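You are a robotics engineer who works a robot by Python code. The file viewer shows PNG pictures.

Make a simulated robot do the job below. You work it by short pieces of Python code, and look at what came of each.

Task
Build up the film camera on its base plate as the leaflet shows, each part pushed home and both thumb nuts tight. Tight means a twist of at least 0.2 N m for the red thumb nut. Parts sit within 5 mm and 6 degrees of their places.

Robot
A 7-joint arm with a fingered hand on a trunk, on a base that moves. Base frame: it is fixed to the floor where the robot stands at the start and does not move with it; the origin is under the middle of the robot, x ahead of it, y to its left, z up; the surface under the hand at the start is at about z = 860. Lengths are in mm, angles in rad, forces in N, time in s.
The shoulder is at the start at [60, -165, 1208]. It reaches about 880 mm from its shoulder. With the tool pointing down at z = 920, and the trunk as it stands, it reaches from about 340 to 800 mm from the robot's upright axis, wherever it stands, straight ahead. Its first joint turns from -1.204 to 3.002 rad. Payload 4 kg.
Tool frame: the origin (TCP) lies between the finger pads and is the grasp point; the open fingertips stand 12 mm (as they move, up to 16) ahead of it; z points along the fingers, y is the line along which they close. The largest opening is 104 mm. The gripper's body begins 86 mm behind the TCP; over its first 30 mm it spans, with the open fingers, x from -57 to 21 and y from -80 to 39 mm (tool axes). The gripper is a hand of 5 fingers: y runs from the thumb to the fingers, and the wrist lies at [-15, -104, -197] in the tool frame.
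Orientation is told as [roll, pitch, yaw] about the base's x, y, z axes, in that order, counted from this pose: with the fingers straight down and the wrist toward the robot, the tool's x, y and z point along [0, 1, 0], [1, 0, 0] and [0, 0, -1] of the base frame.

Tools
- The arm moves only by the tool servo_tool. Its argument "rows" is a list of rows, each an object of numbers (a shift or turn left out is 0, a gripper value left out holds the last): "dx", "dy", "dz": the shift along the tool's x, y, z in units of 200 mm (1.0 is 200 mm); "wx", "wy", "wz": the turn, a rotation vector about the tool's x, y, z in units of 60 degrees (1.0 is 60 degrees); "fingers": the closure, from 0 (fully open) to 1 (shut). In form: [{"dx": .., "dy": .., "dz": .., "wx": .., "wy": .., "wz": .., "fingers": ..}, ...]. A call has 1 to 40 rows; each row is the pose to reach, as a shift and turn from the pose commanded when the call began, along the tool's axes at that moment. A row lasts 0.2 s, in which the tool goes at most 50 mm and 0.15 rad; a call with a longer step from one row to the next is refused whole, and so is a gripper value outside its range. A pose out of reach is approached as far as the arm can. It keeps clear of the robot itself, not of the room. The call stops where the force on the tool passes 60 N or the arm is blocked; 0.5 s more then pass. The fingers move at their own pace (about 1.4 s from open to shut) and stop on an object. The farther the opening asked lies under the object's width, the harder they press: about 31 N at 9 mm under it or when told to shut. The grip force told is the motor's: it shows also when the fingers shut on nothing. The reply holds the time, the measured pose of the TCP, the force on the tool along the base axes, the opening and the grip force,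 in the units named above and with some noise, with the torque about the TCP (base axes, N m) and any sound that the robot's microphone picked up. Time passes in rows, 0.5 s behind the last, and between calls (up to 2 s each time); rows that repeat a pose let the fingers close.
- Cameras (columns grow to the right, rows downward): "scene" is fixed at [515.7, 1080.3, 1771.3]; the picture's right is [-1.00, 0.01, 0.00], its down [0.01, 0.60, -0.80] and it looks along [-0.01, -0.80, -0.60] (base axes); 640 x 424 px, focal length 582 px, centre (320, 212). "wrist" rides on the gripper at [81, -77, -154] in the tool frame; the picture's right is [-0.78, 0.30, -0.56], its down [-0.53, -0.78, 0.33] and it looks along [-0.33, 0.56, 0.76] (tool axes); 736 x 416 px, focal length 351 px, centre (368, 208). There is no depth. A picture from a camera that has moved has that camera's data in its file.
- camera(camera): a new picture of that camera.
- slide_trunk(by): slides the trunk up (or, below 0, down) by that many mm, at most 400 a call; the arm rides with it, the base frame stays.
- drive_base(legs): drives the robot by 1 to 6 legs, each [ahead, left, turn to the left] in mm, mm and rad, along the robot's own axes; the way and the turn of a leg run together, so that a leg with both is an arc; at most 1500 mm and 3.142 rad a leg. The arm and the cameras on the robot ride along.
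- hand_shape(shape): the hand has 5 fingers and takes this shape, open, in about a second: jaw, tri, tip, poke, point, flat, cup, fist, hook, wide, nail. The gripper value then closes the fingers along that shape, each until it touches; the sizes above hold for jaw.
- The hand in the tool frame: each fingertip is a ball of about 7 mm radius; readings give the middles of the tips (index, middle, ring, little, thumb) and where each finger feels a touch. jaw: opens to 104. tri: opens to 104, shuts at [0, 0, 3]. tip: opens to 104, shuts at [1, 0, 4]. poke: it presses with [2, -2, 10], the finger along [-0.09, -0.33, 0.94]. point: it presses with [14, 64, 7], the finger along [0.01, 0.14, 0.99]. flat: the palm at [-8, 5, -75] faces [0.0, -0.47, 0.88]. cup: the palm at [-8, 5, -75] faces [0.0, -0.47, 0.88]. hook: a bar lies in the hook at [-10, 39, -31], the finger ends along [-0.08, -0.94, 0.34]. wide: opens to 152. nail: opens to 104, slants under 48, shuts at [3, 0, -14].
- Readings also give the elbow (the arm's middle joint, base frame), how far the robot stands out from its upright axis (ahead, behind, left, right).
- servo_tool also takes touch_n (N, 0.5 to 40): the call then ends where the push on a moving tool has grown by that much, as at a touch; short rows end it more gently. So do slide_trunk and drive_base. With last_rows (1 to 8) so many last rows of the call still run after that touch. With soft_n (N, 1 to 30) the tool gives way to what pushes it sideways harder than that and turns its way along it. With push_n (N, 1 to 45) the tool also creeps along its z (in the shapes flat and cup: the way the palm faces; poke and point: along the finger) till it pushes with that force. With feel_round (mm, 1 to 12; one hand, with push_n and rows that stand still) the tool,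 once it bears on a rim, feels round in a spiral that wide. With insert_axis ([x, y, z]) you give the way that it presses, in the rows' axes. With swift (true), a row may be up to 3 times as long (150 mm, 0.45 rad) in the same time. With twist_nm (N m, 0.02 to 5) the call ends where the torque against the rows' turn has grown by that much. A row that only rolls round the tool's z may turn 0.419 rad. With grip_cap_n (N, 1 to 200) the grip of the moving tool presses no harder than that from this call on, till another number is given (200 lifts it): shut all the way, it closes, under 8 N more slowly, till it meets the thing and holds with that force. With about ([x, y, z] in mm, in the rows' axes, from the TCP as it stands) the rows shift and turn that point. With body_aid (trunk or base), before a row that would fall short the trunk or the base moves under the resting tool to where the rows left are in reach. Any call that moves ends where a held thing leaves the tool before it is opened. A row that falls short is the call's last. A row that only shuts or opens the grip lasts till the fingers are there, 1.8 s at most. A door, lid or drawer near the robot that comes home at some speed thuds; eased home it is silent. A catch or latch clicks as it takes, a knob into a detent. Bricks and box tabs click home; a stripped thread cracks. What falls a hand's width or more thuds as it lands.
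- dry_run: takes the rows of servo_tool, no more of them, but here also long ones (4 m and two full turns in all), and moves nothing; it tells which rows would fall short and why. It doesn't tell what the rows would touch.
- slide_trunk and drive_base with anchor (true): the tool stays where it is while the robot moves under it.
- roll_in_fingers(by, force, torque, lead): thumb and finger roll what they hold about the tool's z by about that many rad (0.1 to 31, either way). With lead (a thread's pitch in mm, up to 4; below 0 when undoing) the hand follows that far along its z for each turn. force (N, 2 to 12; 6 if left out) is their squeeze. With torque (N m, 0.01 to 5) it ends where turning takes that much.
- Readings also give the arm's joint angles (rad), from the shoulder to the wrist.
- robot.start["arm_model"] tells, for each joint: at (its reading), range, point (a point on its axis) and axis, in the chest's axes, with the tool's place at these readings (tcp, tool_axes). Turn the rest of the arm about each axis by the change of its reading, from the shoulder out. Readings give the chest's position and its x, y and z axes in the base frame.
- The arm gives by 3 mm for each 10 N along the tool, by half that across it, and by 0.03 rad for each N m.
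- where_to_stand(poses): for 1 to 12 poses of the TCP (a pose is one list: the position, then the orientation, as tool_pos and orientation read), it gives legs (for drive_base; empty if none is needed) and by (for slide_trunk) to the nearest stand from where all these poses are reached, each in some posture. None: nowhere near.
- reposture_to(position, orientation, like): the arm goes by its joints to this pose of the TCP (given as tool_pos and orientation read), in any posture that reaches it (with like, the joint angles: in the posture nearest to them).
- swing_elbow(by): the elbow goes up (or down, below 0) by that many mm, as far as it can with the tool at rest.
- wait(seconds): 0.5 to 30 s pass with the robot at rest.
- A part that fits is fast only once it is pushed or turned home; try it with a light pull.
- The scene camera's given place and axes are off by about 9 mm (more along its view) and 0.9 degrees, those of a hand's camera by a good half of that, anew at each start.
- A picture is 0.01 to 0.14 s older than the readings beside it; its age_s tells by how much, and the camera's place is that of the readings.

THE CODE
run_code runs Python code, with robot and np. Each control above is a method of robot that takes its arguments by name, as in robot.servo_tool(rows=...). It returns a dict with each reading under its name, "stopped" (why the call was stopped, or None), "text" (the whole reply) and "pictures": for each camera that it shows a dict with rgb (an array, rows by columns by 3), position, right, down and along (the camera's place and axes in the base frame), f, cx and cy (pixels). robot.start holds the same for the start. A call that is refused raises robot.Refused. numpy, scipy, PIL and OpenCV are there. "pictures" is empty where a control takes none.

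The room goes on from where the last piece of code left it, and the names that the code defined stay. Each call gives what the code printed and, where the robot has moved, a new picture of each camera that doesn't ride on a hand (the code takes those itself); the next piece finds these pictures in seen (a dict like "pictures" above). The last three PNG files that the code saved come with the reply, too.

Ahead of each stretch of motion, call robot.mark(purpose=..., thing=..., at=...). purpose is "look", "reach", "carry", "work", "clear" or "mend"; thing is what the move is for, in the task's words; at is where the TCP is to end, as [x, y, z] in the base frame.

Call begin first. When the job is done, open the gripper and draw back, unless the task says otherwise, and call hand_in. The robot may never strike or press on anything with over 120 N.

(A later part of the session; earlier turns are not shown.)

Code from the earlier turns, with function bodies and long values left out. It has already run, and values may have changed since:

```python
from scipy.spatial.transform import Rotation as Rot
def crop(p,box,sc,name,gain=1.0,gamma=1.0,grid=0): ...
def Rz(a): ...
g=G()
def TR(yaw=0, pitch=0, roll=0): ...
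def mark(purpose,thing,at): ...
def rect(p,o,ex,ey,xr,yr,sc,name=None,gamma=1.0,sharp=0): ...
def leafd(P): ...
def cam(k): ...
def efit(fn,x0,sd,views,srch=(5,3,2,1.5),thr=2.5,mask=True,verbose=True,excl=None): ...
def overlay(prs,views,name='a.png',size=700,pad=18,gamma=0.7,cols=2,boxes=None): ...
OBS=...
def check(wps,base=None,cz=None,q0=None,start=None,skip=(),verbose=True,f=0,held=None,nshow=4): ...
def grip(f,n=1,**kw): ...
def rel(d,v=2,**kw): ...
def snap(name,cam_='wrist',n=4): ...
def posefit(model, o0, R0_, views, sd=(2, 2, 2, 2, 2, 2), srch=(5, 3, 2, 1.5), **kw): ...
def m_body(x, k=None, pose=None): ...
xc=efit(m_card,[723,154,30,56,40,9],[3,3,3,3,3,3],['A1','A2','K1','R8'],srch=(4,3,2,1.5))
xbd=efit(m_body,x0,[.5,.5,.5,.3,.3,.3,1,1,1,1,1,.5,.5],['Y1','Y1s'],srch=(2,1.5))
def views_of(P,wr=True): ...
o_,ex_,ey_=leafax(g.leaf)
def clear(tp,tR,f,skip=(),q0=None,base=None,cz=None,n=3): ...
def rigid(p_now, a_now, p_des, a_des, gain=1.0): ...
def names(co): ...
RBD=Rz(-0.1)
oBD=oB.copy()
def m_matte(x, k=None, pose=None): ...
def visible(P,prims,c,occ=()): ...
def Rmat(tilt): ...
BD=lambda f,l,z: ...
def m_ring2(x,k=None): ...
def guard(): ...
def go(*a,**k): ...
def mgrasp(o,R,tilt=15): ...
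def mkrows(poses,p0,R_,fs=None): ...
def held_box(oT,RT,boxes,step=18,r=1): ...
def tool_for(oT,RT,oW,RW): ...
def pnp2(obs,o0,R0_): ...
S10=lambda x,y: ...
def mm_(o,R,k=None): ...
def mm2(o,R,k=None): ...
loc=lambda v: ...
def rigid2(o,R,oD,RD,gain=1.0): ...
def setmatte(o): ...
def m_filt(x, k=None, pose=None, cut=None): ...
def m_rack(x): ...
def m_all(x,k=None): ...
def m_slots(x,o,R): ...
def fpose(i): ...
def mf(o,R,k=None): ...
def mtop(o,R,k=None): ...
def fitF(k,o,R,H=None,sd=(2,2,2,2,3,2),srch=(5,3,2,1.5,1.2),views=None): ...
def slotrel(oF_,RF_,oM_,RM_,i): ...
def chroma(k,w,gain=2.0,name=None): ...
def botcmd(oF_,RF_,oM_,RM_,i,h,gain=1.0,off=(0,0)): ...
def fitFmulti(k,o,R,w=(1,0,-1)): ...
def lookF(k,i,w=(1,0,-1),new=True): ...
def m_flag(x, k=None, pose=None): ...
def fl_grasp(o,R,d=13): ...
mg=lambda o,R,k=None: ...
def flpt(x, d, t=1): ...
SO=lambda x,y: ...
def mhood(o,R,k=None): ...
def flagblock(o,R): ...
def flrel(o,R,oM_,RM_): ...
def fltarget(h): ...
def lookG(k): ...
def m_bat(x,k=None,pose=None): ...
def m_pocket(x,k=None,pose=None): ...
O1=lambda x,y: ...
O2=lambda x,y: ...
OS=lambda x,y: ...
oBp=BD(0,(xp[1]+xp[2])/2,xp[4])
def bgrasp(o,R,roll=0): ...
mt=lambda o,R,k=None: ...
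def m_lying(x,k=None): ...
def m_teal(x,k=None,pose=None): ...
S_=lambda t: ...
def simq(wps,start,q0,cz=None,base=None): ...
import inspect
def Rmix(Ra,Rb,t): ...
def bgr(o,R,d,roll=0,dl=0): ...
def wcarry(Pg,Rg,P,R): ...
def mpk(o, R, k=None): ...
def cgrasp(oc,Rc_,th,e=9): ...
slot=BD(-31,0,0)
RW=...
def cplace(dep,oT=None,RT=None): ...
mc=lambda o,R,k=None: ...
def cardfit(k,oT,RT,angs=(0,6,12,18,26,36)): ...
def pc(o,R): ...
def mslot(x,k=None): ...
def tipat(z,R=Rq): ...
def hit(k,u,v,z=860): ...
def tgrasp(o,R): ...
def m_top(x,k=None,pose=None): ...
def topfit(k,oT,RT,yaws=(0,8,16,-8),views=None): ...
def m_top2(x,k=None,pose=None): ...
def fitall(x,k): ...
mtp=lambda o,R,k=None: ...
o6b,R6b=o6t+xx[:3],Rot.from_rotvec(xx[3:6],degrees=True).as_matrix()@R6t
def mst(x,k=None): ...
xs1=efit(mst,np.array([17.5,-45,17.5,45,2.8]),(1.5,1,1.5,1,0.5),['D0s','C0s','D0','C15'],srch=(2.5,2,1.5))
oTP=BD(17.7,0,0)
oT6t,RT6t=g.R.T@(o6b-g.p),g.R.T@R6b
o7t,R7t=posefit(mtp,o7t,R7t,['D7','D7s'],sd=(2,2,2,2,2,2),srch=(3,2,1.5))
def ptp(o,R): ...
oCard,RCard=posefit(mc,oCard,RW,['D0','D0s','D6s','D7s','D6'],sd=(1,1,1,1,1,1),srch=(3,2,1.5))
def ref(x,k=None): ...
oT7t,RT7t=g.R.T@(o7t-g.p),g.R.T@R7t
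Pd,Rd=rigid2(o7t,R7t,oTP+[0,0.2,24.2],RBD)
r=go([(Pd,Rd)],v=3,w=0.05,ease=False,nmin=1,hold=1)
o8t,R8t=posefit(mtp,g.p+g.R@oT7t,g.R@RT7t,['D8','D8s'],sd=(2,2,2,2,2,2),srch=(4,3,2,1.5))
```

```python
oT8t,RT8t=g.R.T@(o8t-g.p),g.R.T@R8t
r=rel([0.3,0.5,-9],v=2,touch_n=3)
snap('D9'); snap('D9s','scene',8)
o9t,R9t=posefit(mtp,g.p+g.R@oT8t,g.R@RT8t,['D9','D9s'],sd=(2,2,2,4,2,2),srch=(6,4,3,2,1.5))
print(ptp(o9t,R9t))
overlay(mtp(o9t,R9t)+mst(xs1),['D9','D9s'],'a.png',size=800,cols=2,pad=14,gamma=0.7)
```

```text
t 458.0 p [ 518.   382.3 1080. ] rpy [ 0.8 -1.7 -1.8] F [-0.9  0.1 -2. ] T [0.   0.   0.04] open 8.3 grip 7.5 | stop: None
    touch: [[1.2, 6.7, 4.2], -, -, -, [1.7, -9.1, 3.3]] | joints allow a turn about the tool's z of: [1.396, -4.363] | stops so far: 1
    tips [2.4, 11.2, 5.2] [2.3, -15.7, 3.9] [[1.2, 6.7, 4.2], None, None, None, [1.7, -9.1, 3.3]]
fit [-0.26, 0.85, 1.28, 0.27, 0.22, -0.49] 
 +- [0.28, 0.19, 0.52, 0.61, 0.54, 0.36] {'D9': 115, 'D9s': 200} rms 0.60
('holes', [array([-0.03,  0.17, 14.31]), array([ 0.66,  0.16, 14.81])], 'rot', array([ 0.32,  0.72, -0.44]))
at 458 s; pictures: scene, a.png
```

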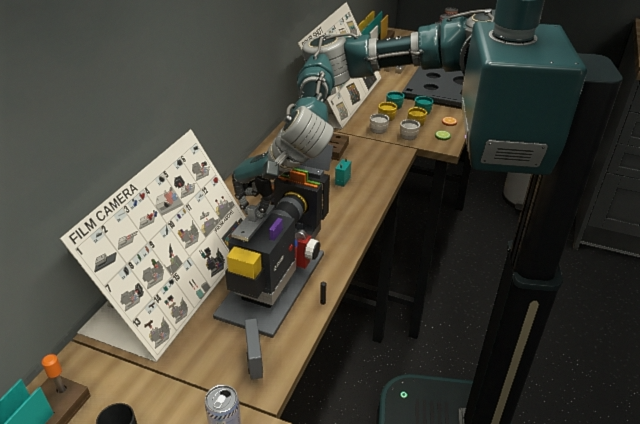

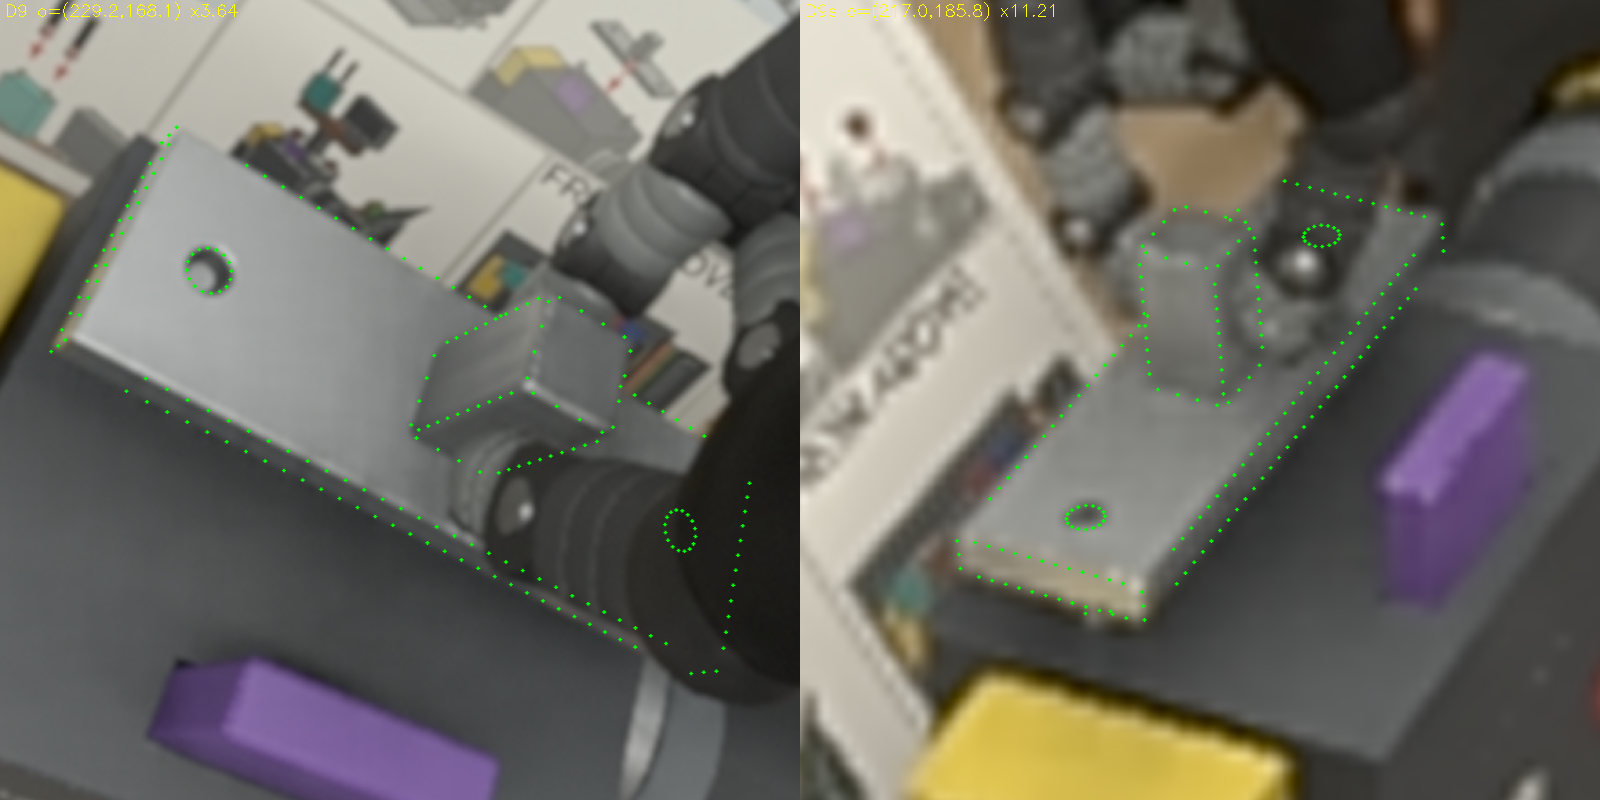

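```python
r=rel([-0.3,0,-19],v=2.5,touch_n=8)
snap('D10'); snap('D10s','scene',8)
o10t,R10t=posefit(mtp,oTP,RBD,['D10','D10s'],sd=(2,2,2,2,2,2),srch=(4,3,2,1.5))
print(ptp(o10t,R10t))
overlay(mtp(o10t,R10t)+mst(xs1),['D10','D10s'],'a.png',size=800,cols=2,pad=14,gamma=0.7)
```

```text
t 460.0 p [ 518.   383.  1064.6] rpy [ 1.  -1.9 -1.8] F [-1.8  1.3  6.7] T [0.01 0.   0.07] open 8.3 grip 6.9 | stop: None
    touch: [[0.7, 6.2, 5.4], -, -, -, [1.0, -10.1, 3.8]] | joints allow a turn about the tool's z of: [1.396, -4.363] | stops so far: 1
    tips [1.3, 9.6, 4.3] [1.6, -14.6, 3.1] [[0.7, 6.2, 5.4], None, None, None, [1.0, -10.1, 3.8]]
fit [1.13, 0.96, -0.62, 0.87, -0.98, 0.33] 
 +- [0.29, 0.18, 0.54, 0.58, 0.53, 0.33] {'D10': 117, 'D10s': 187} rms 0.64
('holes', [array([ 1.39,  0.96, -1.3 ]), array([0.86, 0.95, 0.06])], 'rot', array([ 0.87, -0.98,  0.33]))
at 460 s; pictures: scene, a.png
```

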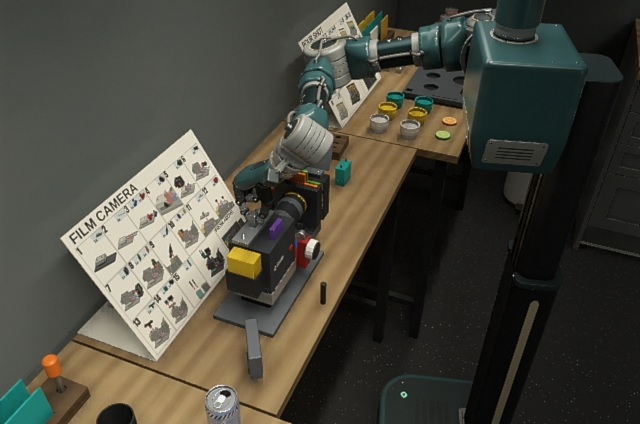

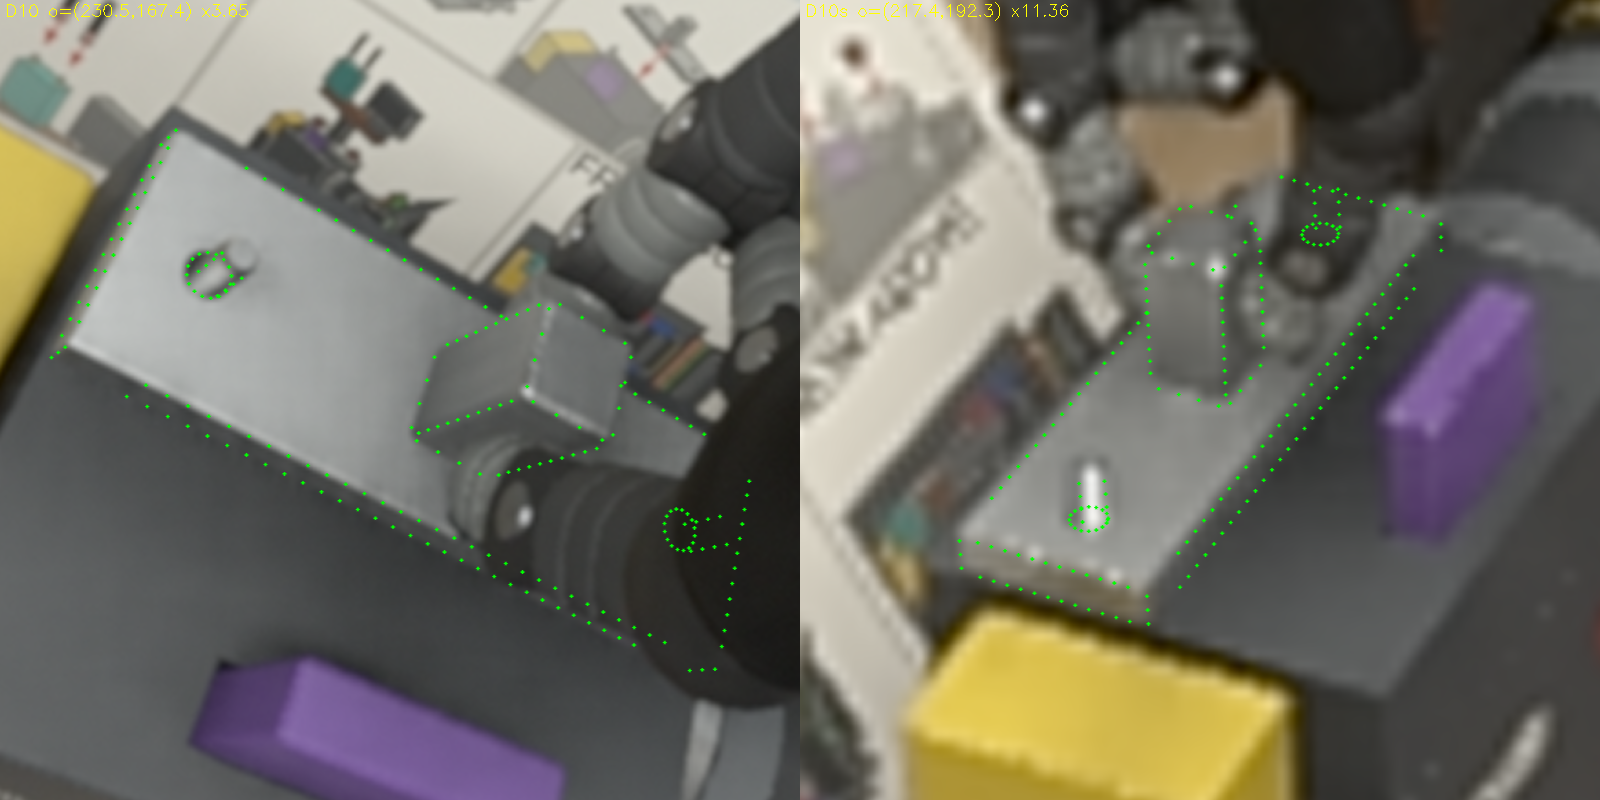

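```python
OBS['top']=(oTP,RBD,[-18,-58,0],[18,58,8]); OBS['peg']=(oTP,RBD,[-7.6,-7.6,8],[7.6,7.6,38])
OBS['stud1']=([512,337,1040],[519,344,1062]); OBS['stud2']=([512,427,1040],[519,434,1062])
v1=[v for v in views_of(np.array([623.6,182.8,867.])) if v[3]=='' and v[2]<330]; v2=[v for v in views_of(np.array([595.6,-142,867.])) if v[3]=='' and v[2]<420]
print(v1,v2,sep='\n')
def m_nut(x,k=None,pose=None):
    f,l,r,h0,h1=x; o,R=(np.array([f,l,860.]),np.eye(3)) if pose is None else pose
    return [('circ',o+R[:,2]*h1,R[:,2],r),('sil',o+R[:,2]*h0,o+R[:,2]*h1,r)]
n1=sorted(v1,key=lambda v:v[2])[:6]; n2=sorted(v2,key=lambda v:v[2])[:6]
overlay(m_nut([623.6,182.8,12,0,14]),[v[0] for v in n1],'a.png',size=500,cols=3,pad=14,gamma=0.6)
overlay(m_nut([595.6,-142,12,0,14]),[v[0] for v in n2],'b.png',size=500,cols=3,pad=14,gamma=0.6)
rect(cam('L1'),o_,ex_,ey_,(345,415),(95,182),12,'c.png',gamma=0.8,sharp=1)
```

```text
[('R4', [388.0, 220.0], 294, ''), ('R5', [380.0, 215.0], 291, ''), ('R6', [369.0, 207.0], 288, ''), ('R6b', [369.0, 207.0], 288, ''), ('R7', [370.0, 207.0], 289, ''), ('R9', [371.0, 192.0], 283, ''), ('R14', [381.0, 174.0], 321, ''), ('U2', [332.0, 114.0], 292, ''), ('U3', [338.0, 119.0], 291, ''), ('N3', [305.0, 7.0], 281, ''), ('T14', [221.0, 11.0], 320, ''), ('C1', [319.0, 129.0], 236, ''), ('C2', [370.0, 108.0], 202, ''), ('C3', [348.0, 107.0], 217, ''), ('C4', [382.0, 87.0], 196, ''), ('C5', [398.0, 89.0], 191, ''), ('C6', [398.0, 89.0], 191, ''), ('C7', [354.0, 98.0], 208, ''), ('C8', [356.0, 99.0], 209, ''), ('C9', [357.0, 99.0], 209, '')]
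[('F1', [263.0, 367.0], 225, ''), ('N1', [10.0, 242.0], 292, ''), ('G1', [225.0, 294.0], 317, ''), ('G2', [229.0, 284.0], 287, ''), ('G3', [229.0, 284.0], 288, ''), ('H1', [195.0, 282.0], 318, ''), ('H2', [195.0, 271.0], 291, ''), ('H3', [196.0, 271.0], 291, ''), ('J1', [450.0, 381.0], 342, ''), ('J2', [488.0, 382.0], 315, '')]
at 460 s; pictures: a.png, b.png, c.png
```

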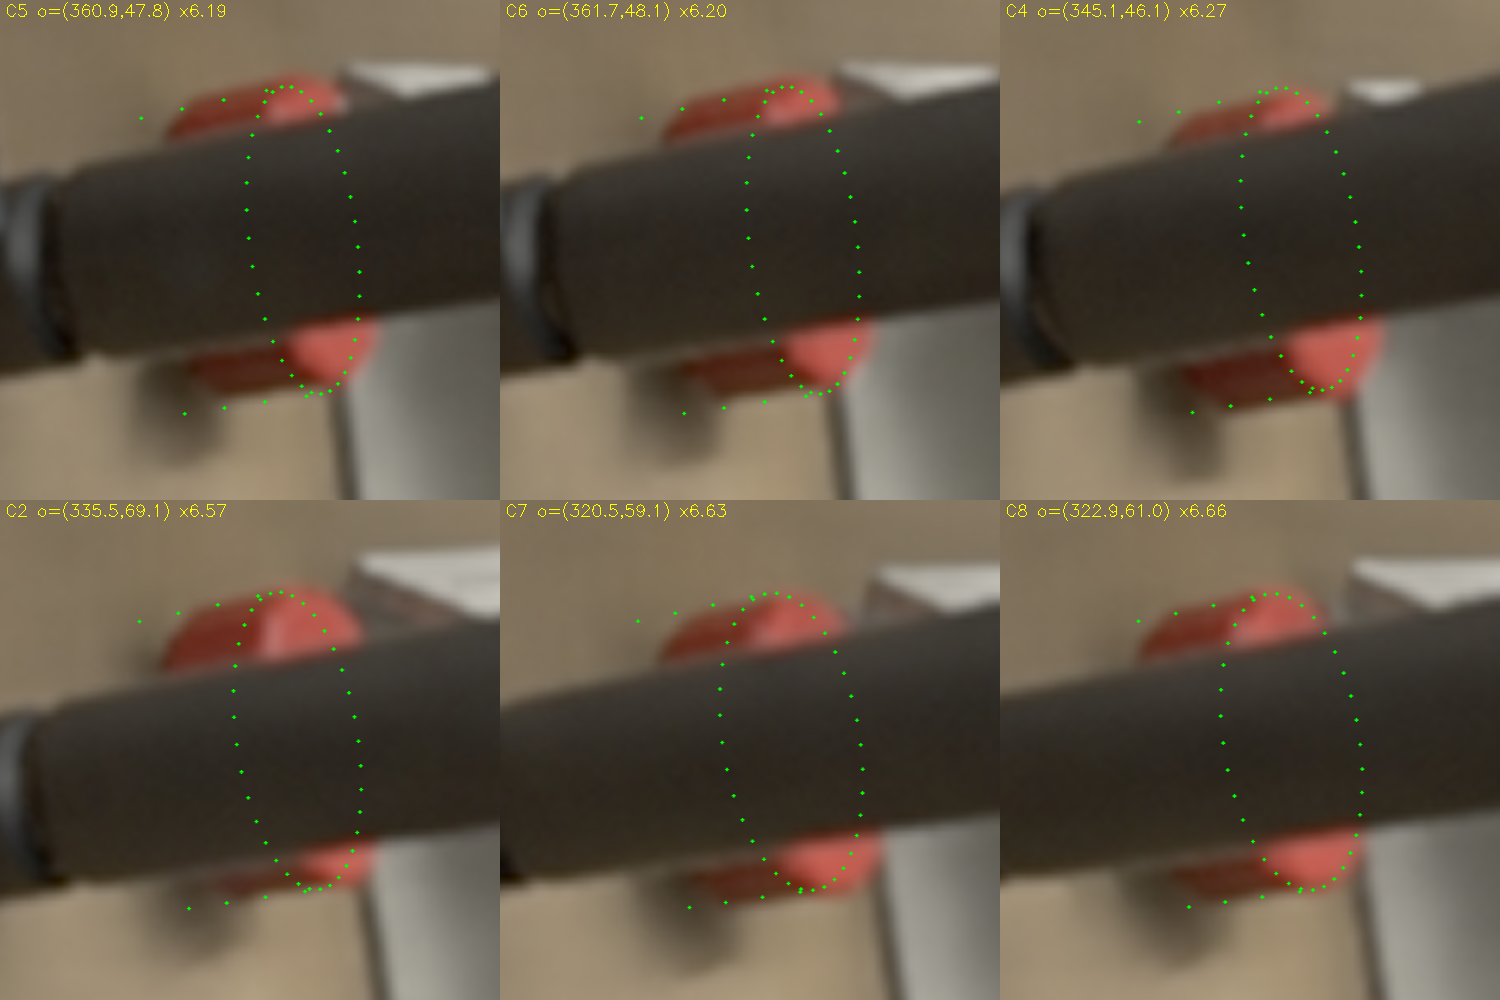

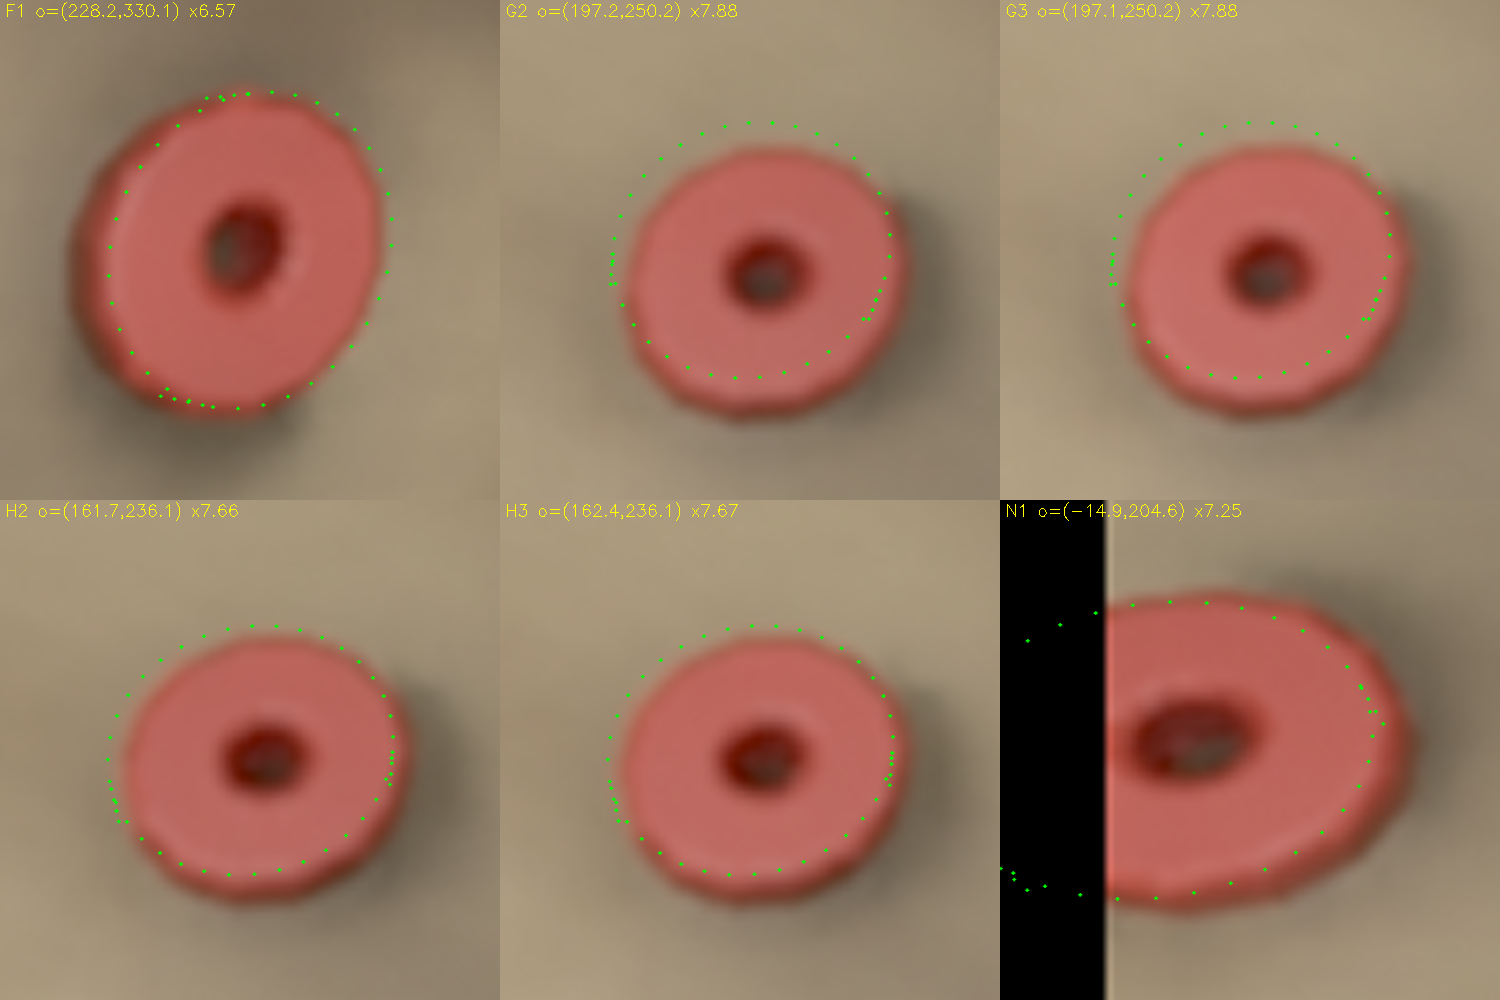

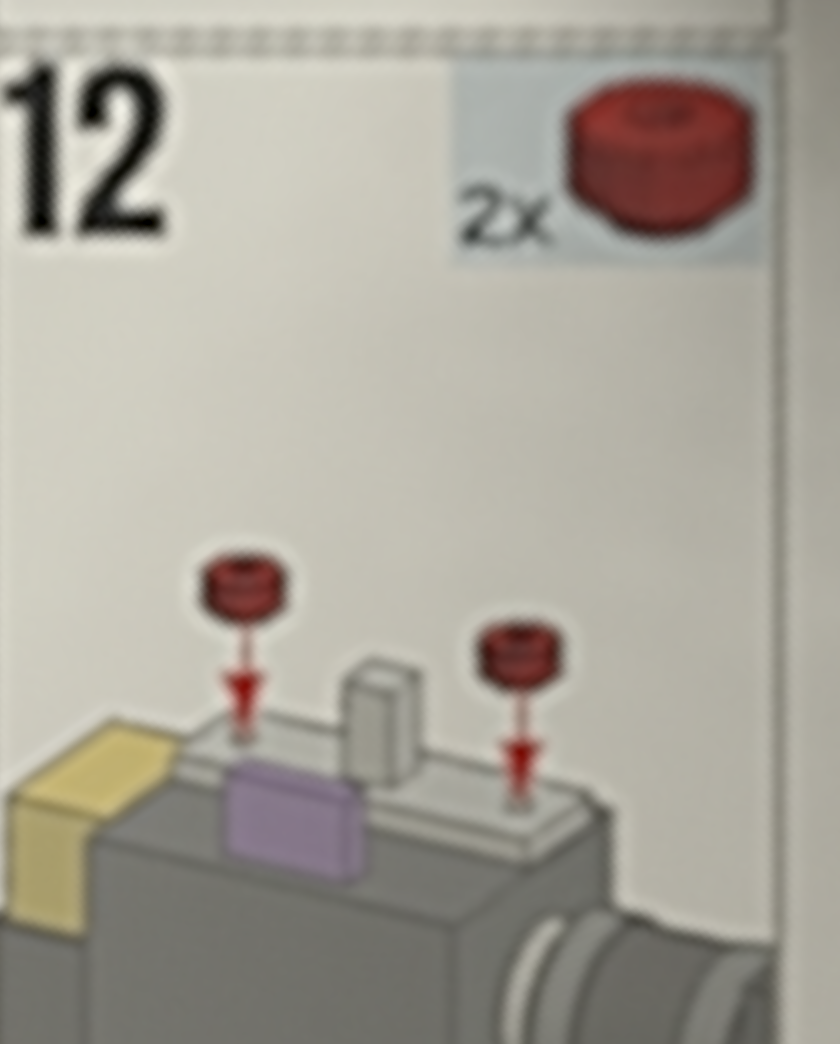

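```python
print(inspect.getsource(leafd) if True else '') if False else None
xn1=efit(m_nut,np.array([623.6,182.8,12,6,15.5]),(2,2,0.6,1,1.5),['R4','R5','R6','R9','U2','U3','C1','C7'],srch=(3,2,1.5))
xn2=efit(m_nut,np.array([595.6,-142,12,6,15.5]),(2,2,0.6,1,1.5),['F1','G2','H2','G1','H1','J1','J2'],srch=(3,2,1.5))
overlay(m_nut(xn1),['R5','R9','U2','C1'],'a.png',size=500,cols=2,pad=45,gamma=0.6)
g.shape='tip'
def ngrasp(on,yaw,roll=0,pit=2.8,h=10.5):
    R=TR(yaw,pit,roll); return np.array([on[0],on[1],on[2]+h])-R@[0.7,-0.5,3.3],R
res=[]
for yaw in range(-90,181,15):
    for roll in (-40,-30,-20,-10,0,10,20,30):
        P,R=ngrasp([xn1[0],xn1[1],860],yaw,roll)
        q,e,m,o=clear(P,R,0.66,skip=('nut1','table'),q0=[0.9,0.7,-1.2,1.3,0.8+yaw/110,-1.0,0.9-yaw/45],n=2)
        res.append((min(o[0][0][0],o[1][0][0]),yaw,roll,e,m,o))
for r_ in sorted(res,key=lambda a:-a[0])[:14]: print(r_)
```

```text
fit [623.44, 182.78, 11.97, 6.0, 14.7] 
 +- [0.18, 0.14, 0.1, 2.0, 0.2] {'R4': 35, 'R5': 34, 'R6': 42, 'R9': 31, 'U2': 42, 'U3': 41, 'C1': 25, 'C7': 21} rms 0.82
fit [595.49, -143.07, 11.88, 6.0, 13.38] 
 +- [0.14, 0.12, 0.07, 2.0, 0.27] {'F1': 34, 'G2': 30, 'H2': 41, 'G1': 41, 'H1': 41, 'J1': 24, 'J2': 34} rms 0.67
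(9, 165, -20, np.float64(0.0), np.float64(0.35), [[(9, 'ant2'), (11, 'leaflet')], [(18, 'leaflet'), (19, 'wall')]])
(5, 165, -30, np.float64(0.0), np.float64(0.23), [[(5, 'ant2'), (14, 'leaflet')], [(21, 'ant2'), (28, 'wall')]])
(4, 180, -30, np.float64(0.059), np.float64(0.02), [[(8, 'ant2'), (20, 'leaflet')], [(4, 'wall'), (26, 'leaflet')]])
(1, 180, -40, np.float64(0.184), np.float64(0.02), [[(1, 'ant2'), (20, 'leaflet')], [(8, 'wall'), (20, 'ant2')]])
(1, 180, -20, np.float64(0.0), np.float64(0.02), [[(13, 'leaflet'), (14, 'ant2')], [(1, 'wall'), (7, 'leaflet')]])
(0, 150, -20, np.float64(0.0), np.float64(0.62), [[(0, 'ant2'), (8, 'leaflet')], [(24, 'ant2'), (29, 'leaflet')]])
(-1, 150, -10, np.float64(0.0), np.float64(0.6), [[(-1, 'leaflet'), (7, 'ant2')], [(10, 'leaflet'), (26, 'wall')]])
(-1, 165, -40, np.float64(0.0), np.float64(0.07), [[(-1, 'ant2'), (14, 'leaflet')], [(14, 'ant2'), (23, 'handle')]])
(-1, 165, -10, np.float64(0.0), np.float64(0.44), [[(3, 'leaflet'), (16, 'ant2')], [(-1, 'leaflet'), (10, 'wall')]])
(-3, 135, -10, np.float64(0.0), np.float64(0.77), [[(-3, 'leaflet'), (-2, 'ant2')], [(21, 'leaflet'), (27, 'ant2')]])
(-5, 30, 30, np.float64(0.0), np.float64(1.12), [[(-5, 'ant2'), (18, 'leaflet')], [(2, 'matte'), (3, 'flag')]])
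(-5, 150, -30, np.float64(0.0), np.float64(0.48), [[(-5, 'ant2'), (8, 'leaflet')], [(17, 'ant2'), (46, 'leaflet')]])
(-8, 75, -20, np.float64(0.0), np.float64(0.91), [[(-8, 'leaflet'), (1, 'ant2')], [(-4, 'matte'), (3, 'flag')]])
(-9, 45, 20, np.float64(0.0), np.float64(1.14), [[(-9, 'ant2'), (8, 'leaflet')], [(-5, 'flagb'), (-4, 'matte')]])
at 460 s; pictures: a.png
```

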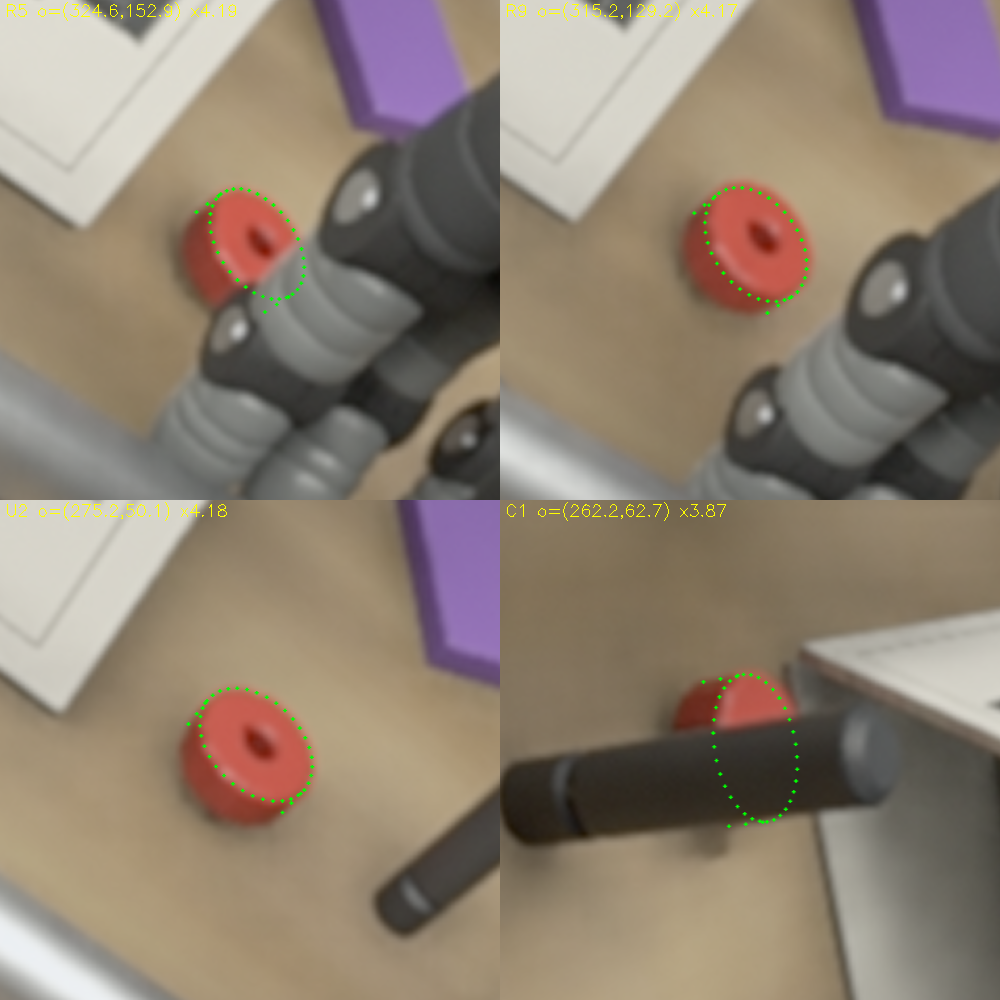

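```python
OBS['nut1']=(np.array([623.4,182.8,860.]),np.eye(3),[-11,-11,0],[11,11,15])
on2=np.array([595.5,-142.6,860.])
Pn,Rn=ngrasp(on2,10); Hn=Pn+[0,0,45]
mark('clear','top plate',g.cp+[0,0,40])
w=[(g.cp+[3,0,45],g.cR),(np.array([580,270,1170]),TR(10,2.8,0)),(np.array([630,60,1130]),TR(10,2.8,0)),(Hn+[5,25,70],Rn),(Hn,Rn)]
q=check(w,f=0.6,skip=('peg',)); check([(Pn,Rn)],start=w[-1],q0=q,f=0.6,skip=('nut2',))
r=grip(0.68)
mark('reach','thumb nut',Hn)
r=go(w,f=0.6,v=40)
snap('E1')
xe=efit(m_nut,np.array([595.5,-142.6,12,6,14.7]),(2,2,0.2,1,0.3),['E1'],srch=(4,3,2,1.5))
overlay(m_nut(xe),['E1'],'a.png',size=700,cols=1,pad=45,gamma=0.6); print(g.q)
```

```text
ik err 0.000 margin (0.22, 6) q [ 0.96  1.48 -1.71  1.79  0.38 -0.38  1.3 ] elbow [ 285. -311. 1322.]
    arm [('card', 74, 22, 0.0), ('teal', 78, 22, 0.97), ('stud1', 87, 22, 0.0), ('top', 96, 22, 0.0)]
    hand [('card', 8, 52, 0.0), ('top', 15, 52, 0.0), ('body', 20, 52, 0.0), ('flag', 30, 52, 0.4)]
ik err 0.000 margin (0.74, 4) q [ 0.85  1.39 -1.69  1.68  0.14 -0.34  1.52] elbow [ 302. -301. 1298.]
    arm [('teal', 39, 22, 0.75), ('rack', 57, 22, 0.75), ('table', 82, 22, 0.75), ('handle', 141, 23, 0.75)]
    hand [('table', 1, 52, 0.75), ('teal', 21, 57, 0.5), ('rack', 24, 31, 0.75), ('handle', 137, 5, 0.75)]
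t 462.5 p [ 517.2  382.2 1067. ] rpy [ 1.  -1.8 -1.8] F [0.3 0.2 0.7] T [0.01 0.03 0.03] open 31.6 grip 0.2 | stop: None
    mean force: [-0.04, 0.04, 0.06] | joints allow a turn about the tool's z of: [1.396, -4.363] | stops so far: 1
t 466.9 p [ 594.1 -142.9  919.2] rpy [-0.1 -2.6  9.8] F [0.3 0.5 0.3] T [ 0.01 -0.02  0.02] open 39.3 grip 0.0 | stop: None
    joints allow a turn about the tool's z of: [2.618, -0.175] | stops so far: 1
fit [595.35, -143.3, 12.08, 6.0, 14.72] 
 +- [0.37, 0.29, 0.13, 2.0, 0.59] {'E1': 41} rms 0.39
[ 0.915  1.491 -1.651  1.822  0.361 -0.415  1.304]
at 467 s; pictures: scene, a.png
```

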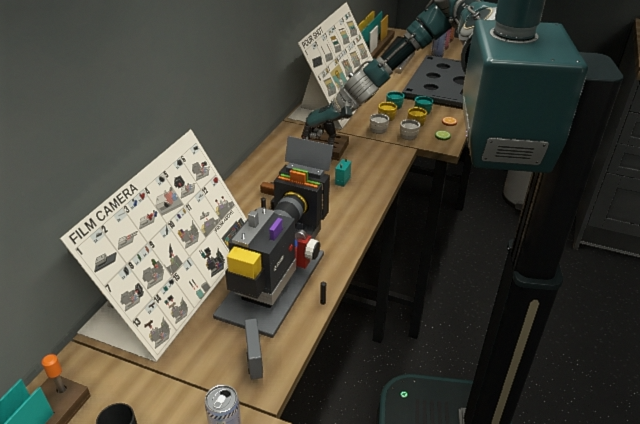

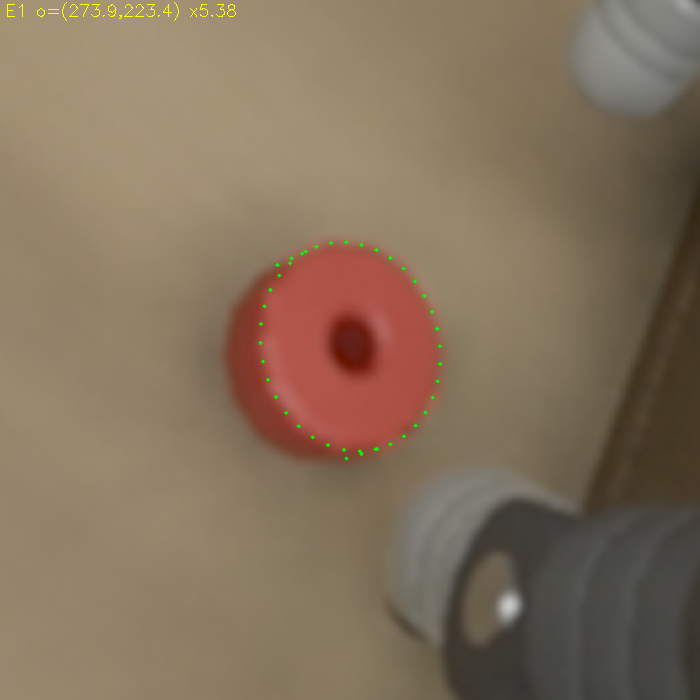

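```python
on2=np.array([xe[0],xe[1],860.]); Pn,Rn=ngrasp(on2,10,h=10.8)
mark('reach','thumb nut',Pn)
r=go([(Pn,Rn)],v=10,touch_n=3)
snap('E2')
xe2=efit(m_nut,xe,(2,2,0.1,1,0.3),['E2'],srch=(4,3,2,1.5))
tp=np.array(r['fingertips'])@g.R.T+g.p; print(((tp-[xe2[0],xe2[1],860])@Rz(10)).round(1)[[0,4]],r.get('touch'))
overlay(m_nut(xe2),['E2'],'a.png',size=700,cols=1,pad=45,gamma=0.6)
```

```text
t 469.3 p [ 593.4 -142.8  873.2] rpy [-0.1 -2.6  9.8] F [-0.8 -0.1  0.4] T [-0.01  0.03 -0.02] open 39.3 grip 0.1 | stop: None
    touch: [-, -, -, -, [4.4, -31.9, 12.1]] | joints allow a turn about the tool's z of: [2.618, -5.585] | stops so far: 1
fit [593.46, -141.68, 12.02, 6.0, 14.62] 
 +- [0.44, 0.33, 0.11, 2.0, 0.58] {'E2': 42} rms 0.52
[[ 26.7  -1.1  10.4]
 [-29.2  -1.5   8.8]] [None, None, None, None, [4.4, -31.9, 12.1]]
at 469 s; pictures: scene, a.png
```

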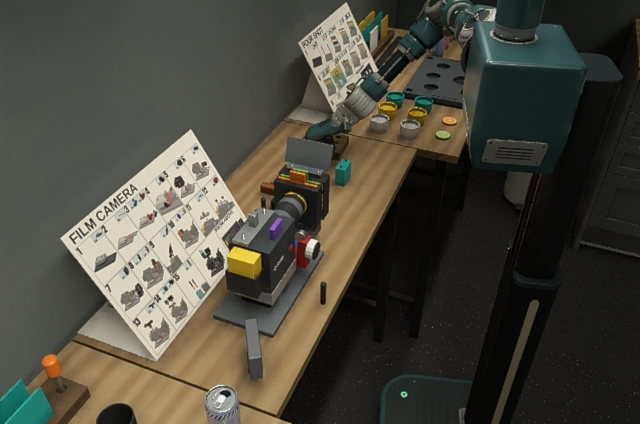

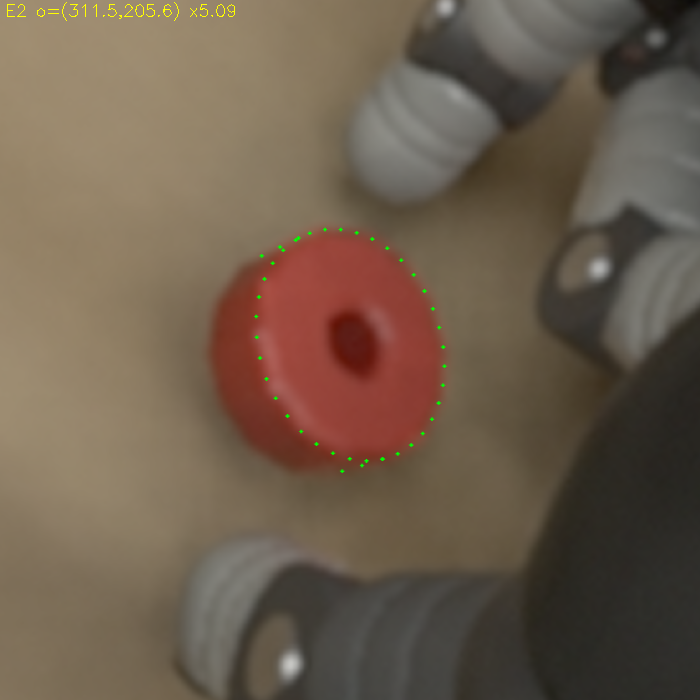

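```python
Rn=TR(10,2.0,0)
r=go([(g.cp+Rz(10)@[0.8,1.0,0.8],Rn)],v=3,ease=False,nmin=1)
r=grip(1.0,n=2,grip_cap_n=7)
print(r['fingertips'])
mark('carry','thumb nut',oTP+[0,45,35])
r=go([(g.cp+[0,0,22],g.cR)],v=10)
print(r['fingertips'])
snap('E3')
xN=np.array([0,0,12.0,5,14.7])
def mn(o,R,k=None): return m_nut(xN,k,(o,R))+[('circ',o+R[:,2]*14.7,R[:,2],3.2),('circ',o+R[:,2]*5,R[:,2],12.0)][:1]
oE,RE=posefit(mn,g.p+g.R@[0.7,-1,3.3]-[0,0,10],np.eye(3),['E3'],sd=(2,2,1,4,4,0.1),srch=(5,3,2,1.5))
print(g.R.T@(oE-g.p),RE[:,2],[None if t is None else ((g.p+g.R@np.array(t)-oE)@RE).round(1) for t in (r.get('touch') or [])])
overlay(mn(oE,RE),['E3'],'a.png',size=700,cols=1,pad=45,gamma=0.6)
```

```text
t 469.8 p [ 594.9 -141.1  873.9] rpy [-0.2 -1.7  9.8] F [-0.  -0.2 -1. ] T [-0.01  0.02  0.03] open 39.3 grip 0.2 | stop: None
    joints allow a turn about the tool's z of: [2.618, -0.524] | stops so far: 1
t 471.3 p [ 595.  -141.4  874. ] rpy [-0.2 -1.7  9.9] F [-0.5 -0.   0.3] T [-0.03  0.02  0.01] open 21.1 grip 7.0 | stop: None
    mean force: [0.02, 0.08, 0.29] | touch: [[0.2, 12.0, 4.1], -, -, -, [1.3, -12.3, 3.3]] | joints allow a turn about the tool's z of: [2.618, -0.524] | stops so far: 1
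[[0.9, 15.8, 4.1], [-7.8, -4.0, -51.0], [-24.7, -6.6, -58.9], [-36.2, -7.8, -64.5], [0.4, -17.8, 2.8]]
t 472.5 p [ 595.1 -142.3  897.7] rpy [-0.2 -1.7  9.9] F [ 0.2 -0.   0.4] T [-0.01 -0.02 -0.03] open 19.2 grip 7.2 | stop: None
    touch: [[0.1, 12.0, 4.1], -, -, -, [0.8, -11.0, 3.1]] | joints allow a turn about the tool's z of: [2.618, -0.175] | stops so far: 1
[[1.0, 16.7, 4.6], [-8.1, -1.7, -59.3], [-25.7, -5.0, -66.3], [-36.7, -6.1, -71.7], [1.6, -16.9, 3.2]]
fit [0.54, -0.45, 0.18, 0.61, 0.66, 0.0] 
 +- [1.5, 1.08, 1.73, 2.31, 2.87, 0.2] {'E3': 29} rms 0.31
[ 0.19647353 -0.83572447 13.13270565] [ 0.01151668 -0.01072996  0.99987611] [array([12.3,  2.2,  9.5]), None, None, None, array([-10.5,  -1.1,   9.6])]
at 473 s; pictures: scene, a.png
```

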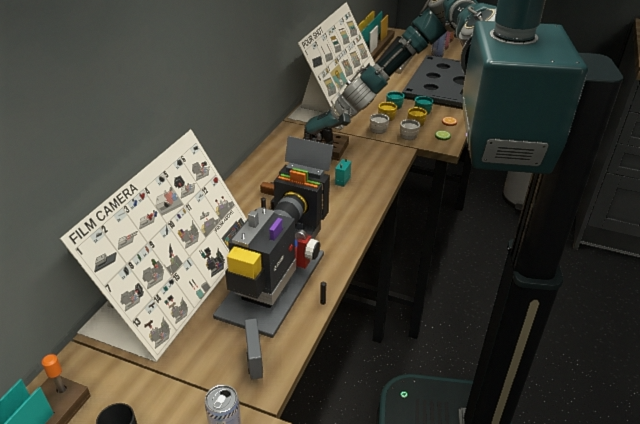

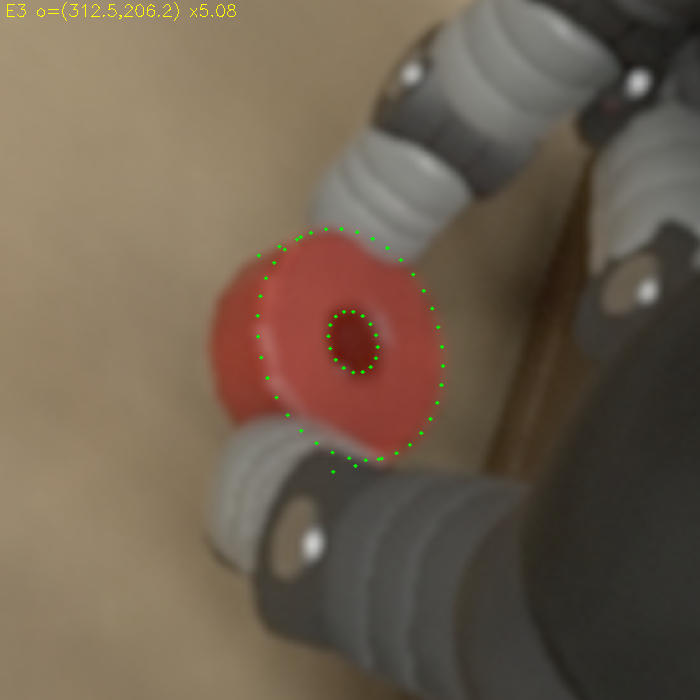

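```python
oTn,RTn=g.R.T@(oE-g.p),g.R.T@np.eye(3)
sR=oTP+RBD@[0,45.1,0]; sF=oTP+RBD@[0,-45.1,0]
Rn2=TR(22,2.0,0); Pn2=sR+[0,0,28]-Rn2@oTn
Hn_=held_box(oTn,RTn,[([-12,-12,0],[12,12,15])])
w=[(g.cp+[5,25,90],g.cR),(np.array([630,60,1130]),TR(14,2,0)),(np.array([590,290,1160]),TR(20,2,0)),(Pn2+[12,-8,40],Rn2),(Pn2,Rn2)]
q=check(w,f=0.8,held=Hn_,skip=('nut2',)); check([(Pn2+[0,0,-20],Rn2)],start=w[-1],q0=q,f=0.68,skip=('stud2',))
r=go(w,v=38)
print(r['fingertips'])
snap('E4'); snap('E4s','scene',8)
oE4,RE4=posefit(mn,g.p+g.R@oTn,np.eye(3),['E4','E4s'],sd=(2,2,1,4,4,0.1),srch=(4,3,2,1.5))
print(g.R.T@(oE4-g.p),oE4-sR,RE4[:,2])
stud=lambda s:[('sil',s+[0,0,8],s+[0,0,22],2.8),('circ',s+[0,0,22],np.array([0,0,1.]),2.8)]
overlay(mn(oE4,RE4)+stud(sR)+mtp(oTP,RBD)[:1],['E4','E4s'],'a.png',size=800,cols=2,pad=5,gamma=0.7)
```

```text
ik err 0.000 margin (0.42, 4) q [ 1.41  0.14 -1.62  1.73  0.72 -1.47  1.53] elbow [ 490.   63. 1293.]
    arm [('teal', 67, 22, 0.0), ('peg', 75, 22, 0.97), ('card', 83, 22, 0.97), ('rack', 92, 22, 0.0)]
    hand [('stud2', 12, 52, 0.97), ('peg', 22, 52, 0.94), ('top', 22, 52, 0.97), ('card', 25, 52, 0.97)]
    held [('stud2', 12, 4, 0.97), ('top', 20, 0, 0.97), ('peg', 22, 0, 0.94), ('body', 27, 0, 0.97)]
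ik err 0.000 margin (0.54, 2) q [ 1.38  0.14 -1.65  1.71  0.68 -1.45  1.54] elbow [ 488.   63. 1283.]
    arm [('peg', 55, 22, 0.67), ('card', 63, 22, 0.67), ('top', 83, 22, 0.67), ('stud1', 84, 22, 0.67)]
    hand [('top', 2, 52, 0.67), ('body', 8, 52, 0.67), ('bat', 14, 0, 0.67), ('card', 14, 54, 0.67)]
t 477.4 p [ 515.3  429.3 1082. ] rpy [-0.  -2.2 21.7] F [-0.4 -0.4 -0.3] T [0.   0.   0.01] open 19.0 grip 7.4 | stop: None
    touch: [[-0.1, 12.1, 4.0], -, -, -, [1.3, -11.1, 3.2]] | joints allow a turn about the tool's z of: [1.92, -3.316] | stops so far: 1
[[1.0, 16.1, 4.3], [-8.1, -1.7, -59.3], [-25.1, -5.0, -65.5], [-36.7, -6.1, -71.7], [1.6, -16.9, 3.2]]
fit [1.2, 0.46, -1.01, 1.48, 0.06, -0.0] 
 +- [0.92, 0.78, 0.89, 2.52, 2.28, 0.2] {'E4': 29, 'E4s': 57} rms 0.66
[ 0.18130689  0.40663508 14.19470512] [ 0.59734646 -0.6493404  27.93676066] [ 9.61659504e-04 -2.58982829e-02  9.99664121e-01]
at 477 s; pictures: scene, a.png
```

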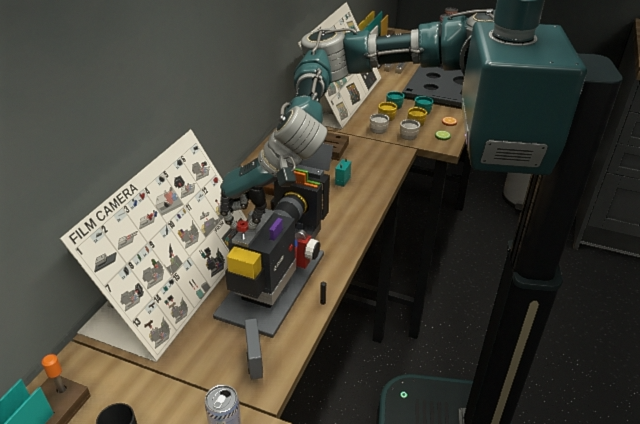

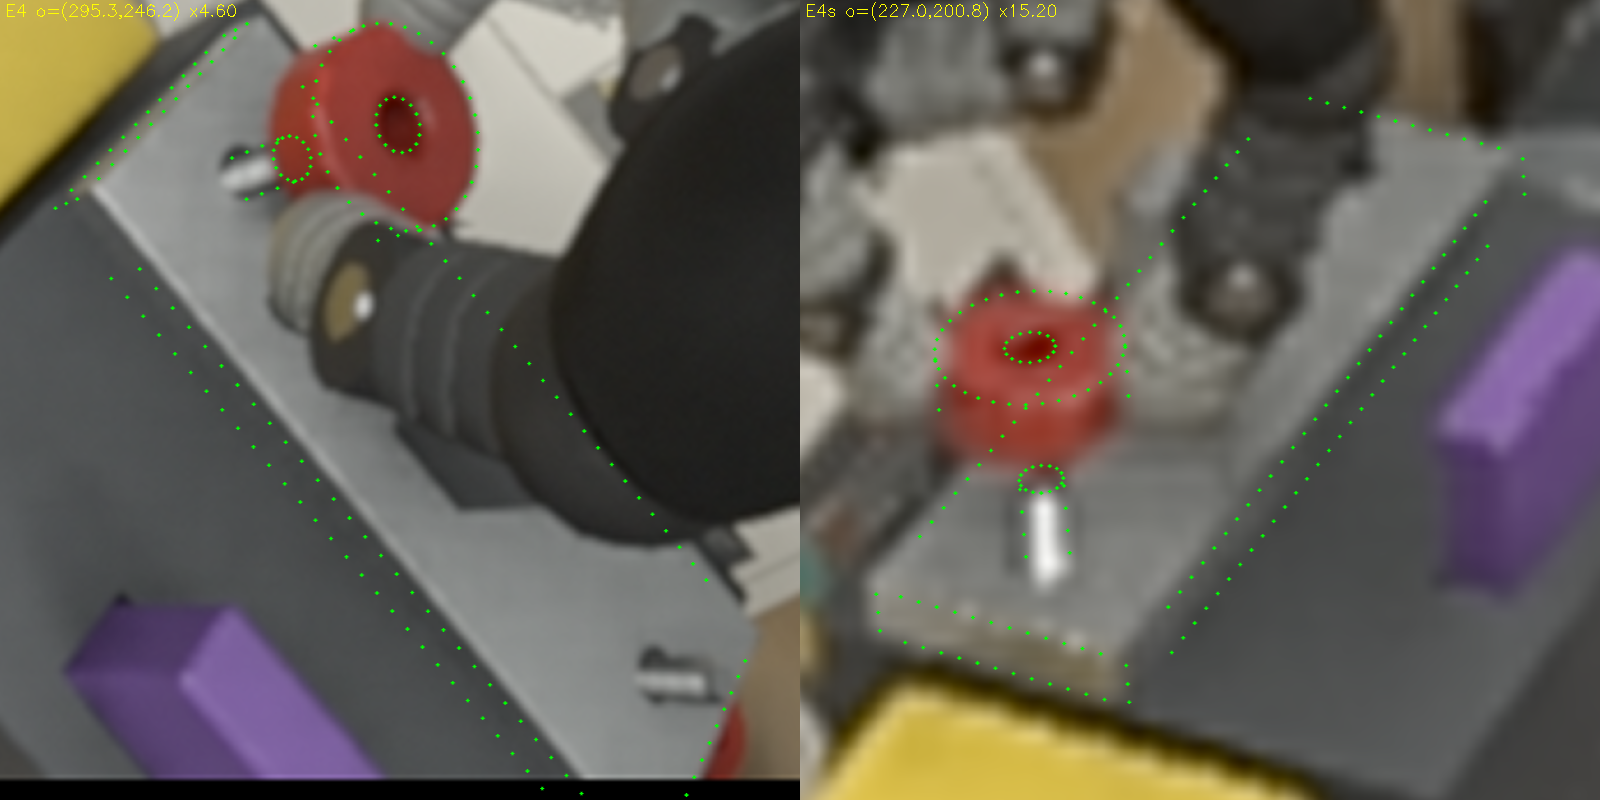

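```python
dE=efit(ref,np.zeros(3),(2,2,0.3),['E4'],srch=(3,2,1.5))
def two(x,k=None): return [('sil',s+[x[0],x[1],9],s+[x[0],x[1],18],x[2]) for s in (sR,sF)]
d2=efit(two,np.array([0,0,2.8]),(2,2,0.4),['E4'],srch=(3,2,1.5))
d3=efit(two,np.array([0,0,2.5]),(2,2,0.4),['E4s'],srch=(2,1.5))
oE4w,_=posefit(mn,oE4,RE4,['E4'],sd=(2,2,0.3,1,1,0.1),srch=(3,2,1.5)); print(oE4w-sR)
overlay(ref(dE)+stud(sR+dE)+stud(sF+dE),['E4'],'a.png',size=1000,cols=1,pad=3,gamma=0.7)
crop(cam('E4'),(330,245,410,310),12,'b.png',gamma=0.8)
```

```text
fit [0.44, -0.18, 0.27] 
 +- [0.18, 0.12, 0.41] {'E4': 216} rms 0.78
fit [-0.81, 1.7, 2.75] 
 +- [0.81, 0.68, 0.25] {'E4': 11} rms 0.64
fit [0.31, 0.02, 2.23] 
 +- [2.12, 3.47, 0.6] {'E4s': 11} rms 0.42
fit [-0.1, -0.08, -0.01, -0.08, 0.4, 0.0] 
 +- [0.64, 0.5, 0.59, 1.6, 1.47, 0.2] {'E4': 30} rms 0.47
[ 0.49855268 -0.72558747 27.93122615]
at 477 s; pictures: a.png, b.png
```

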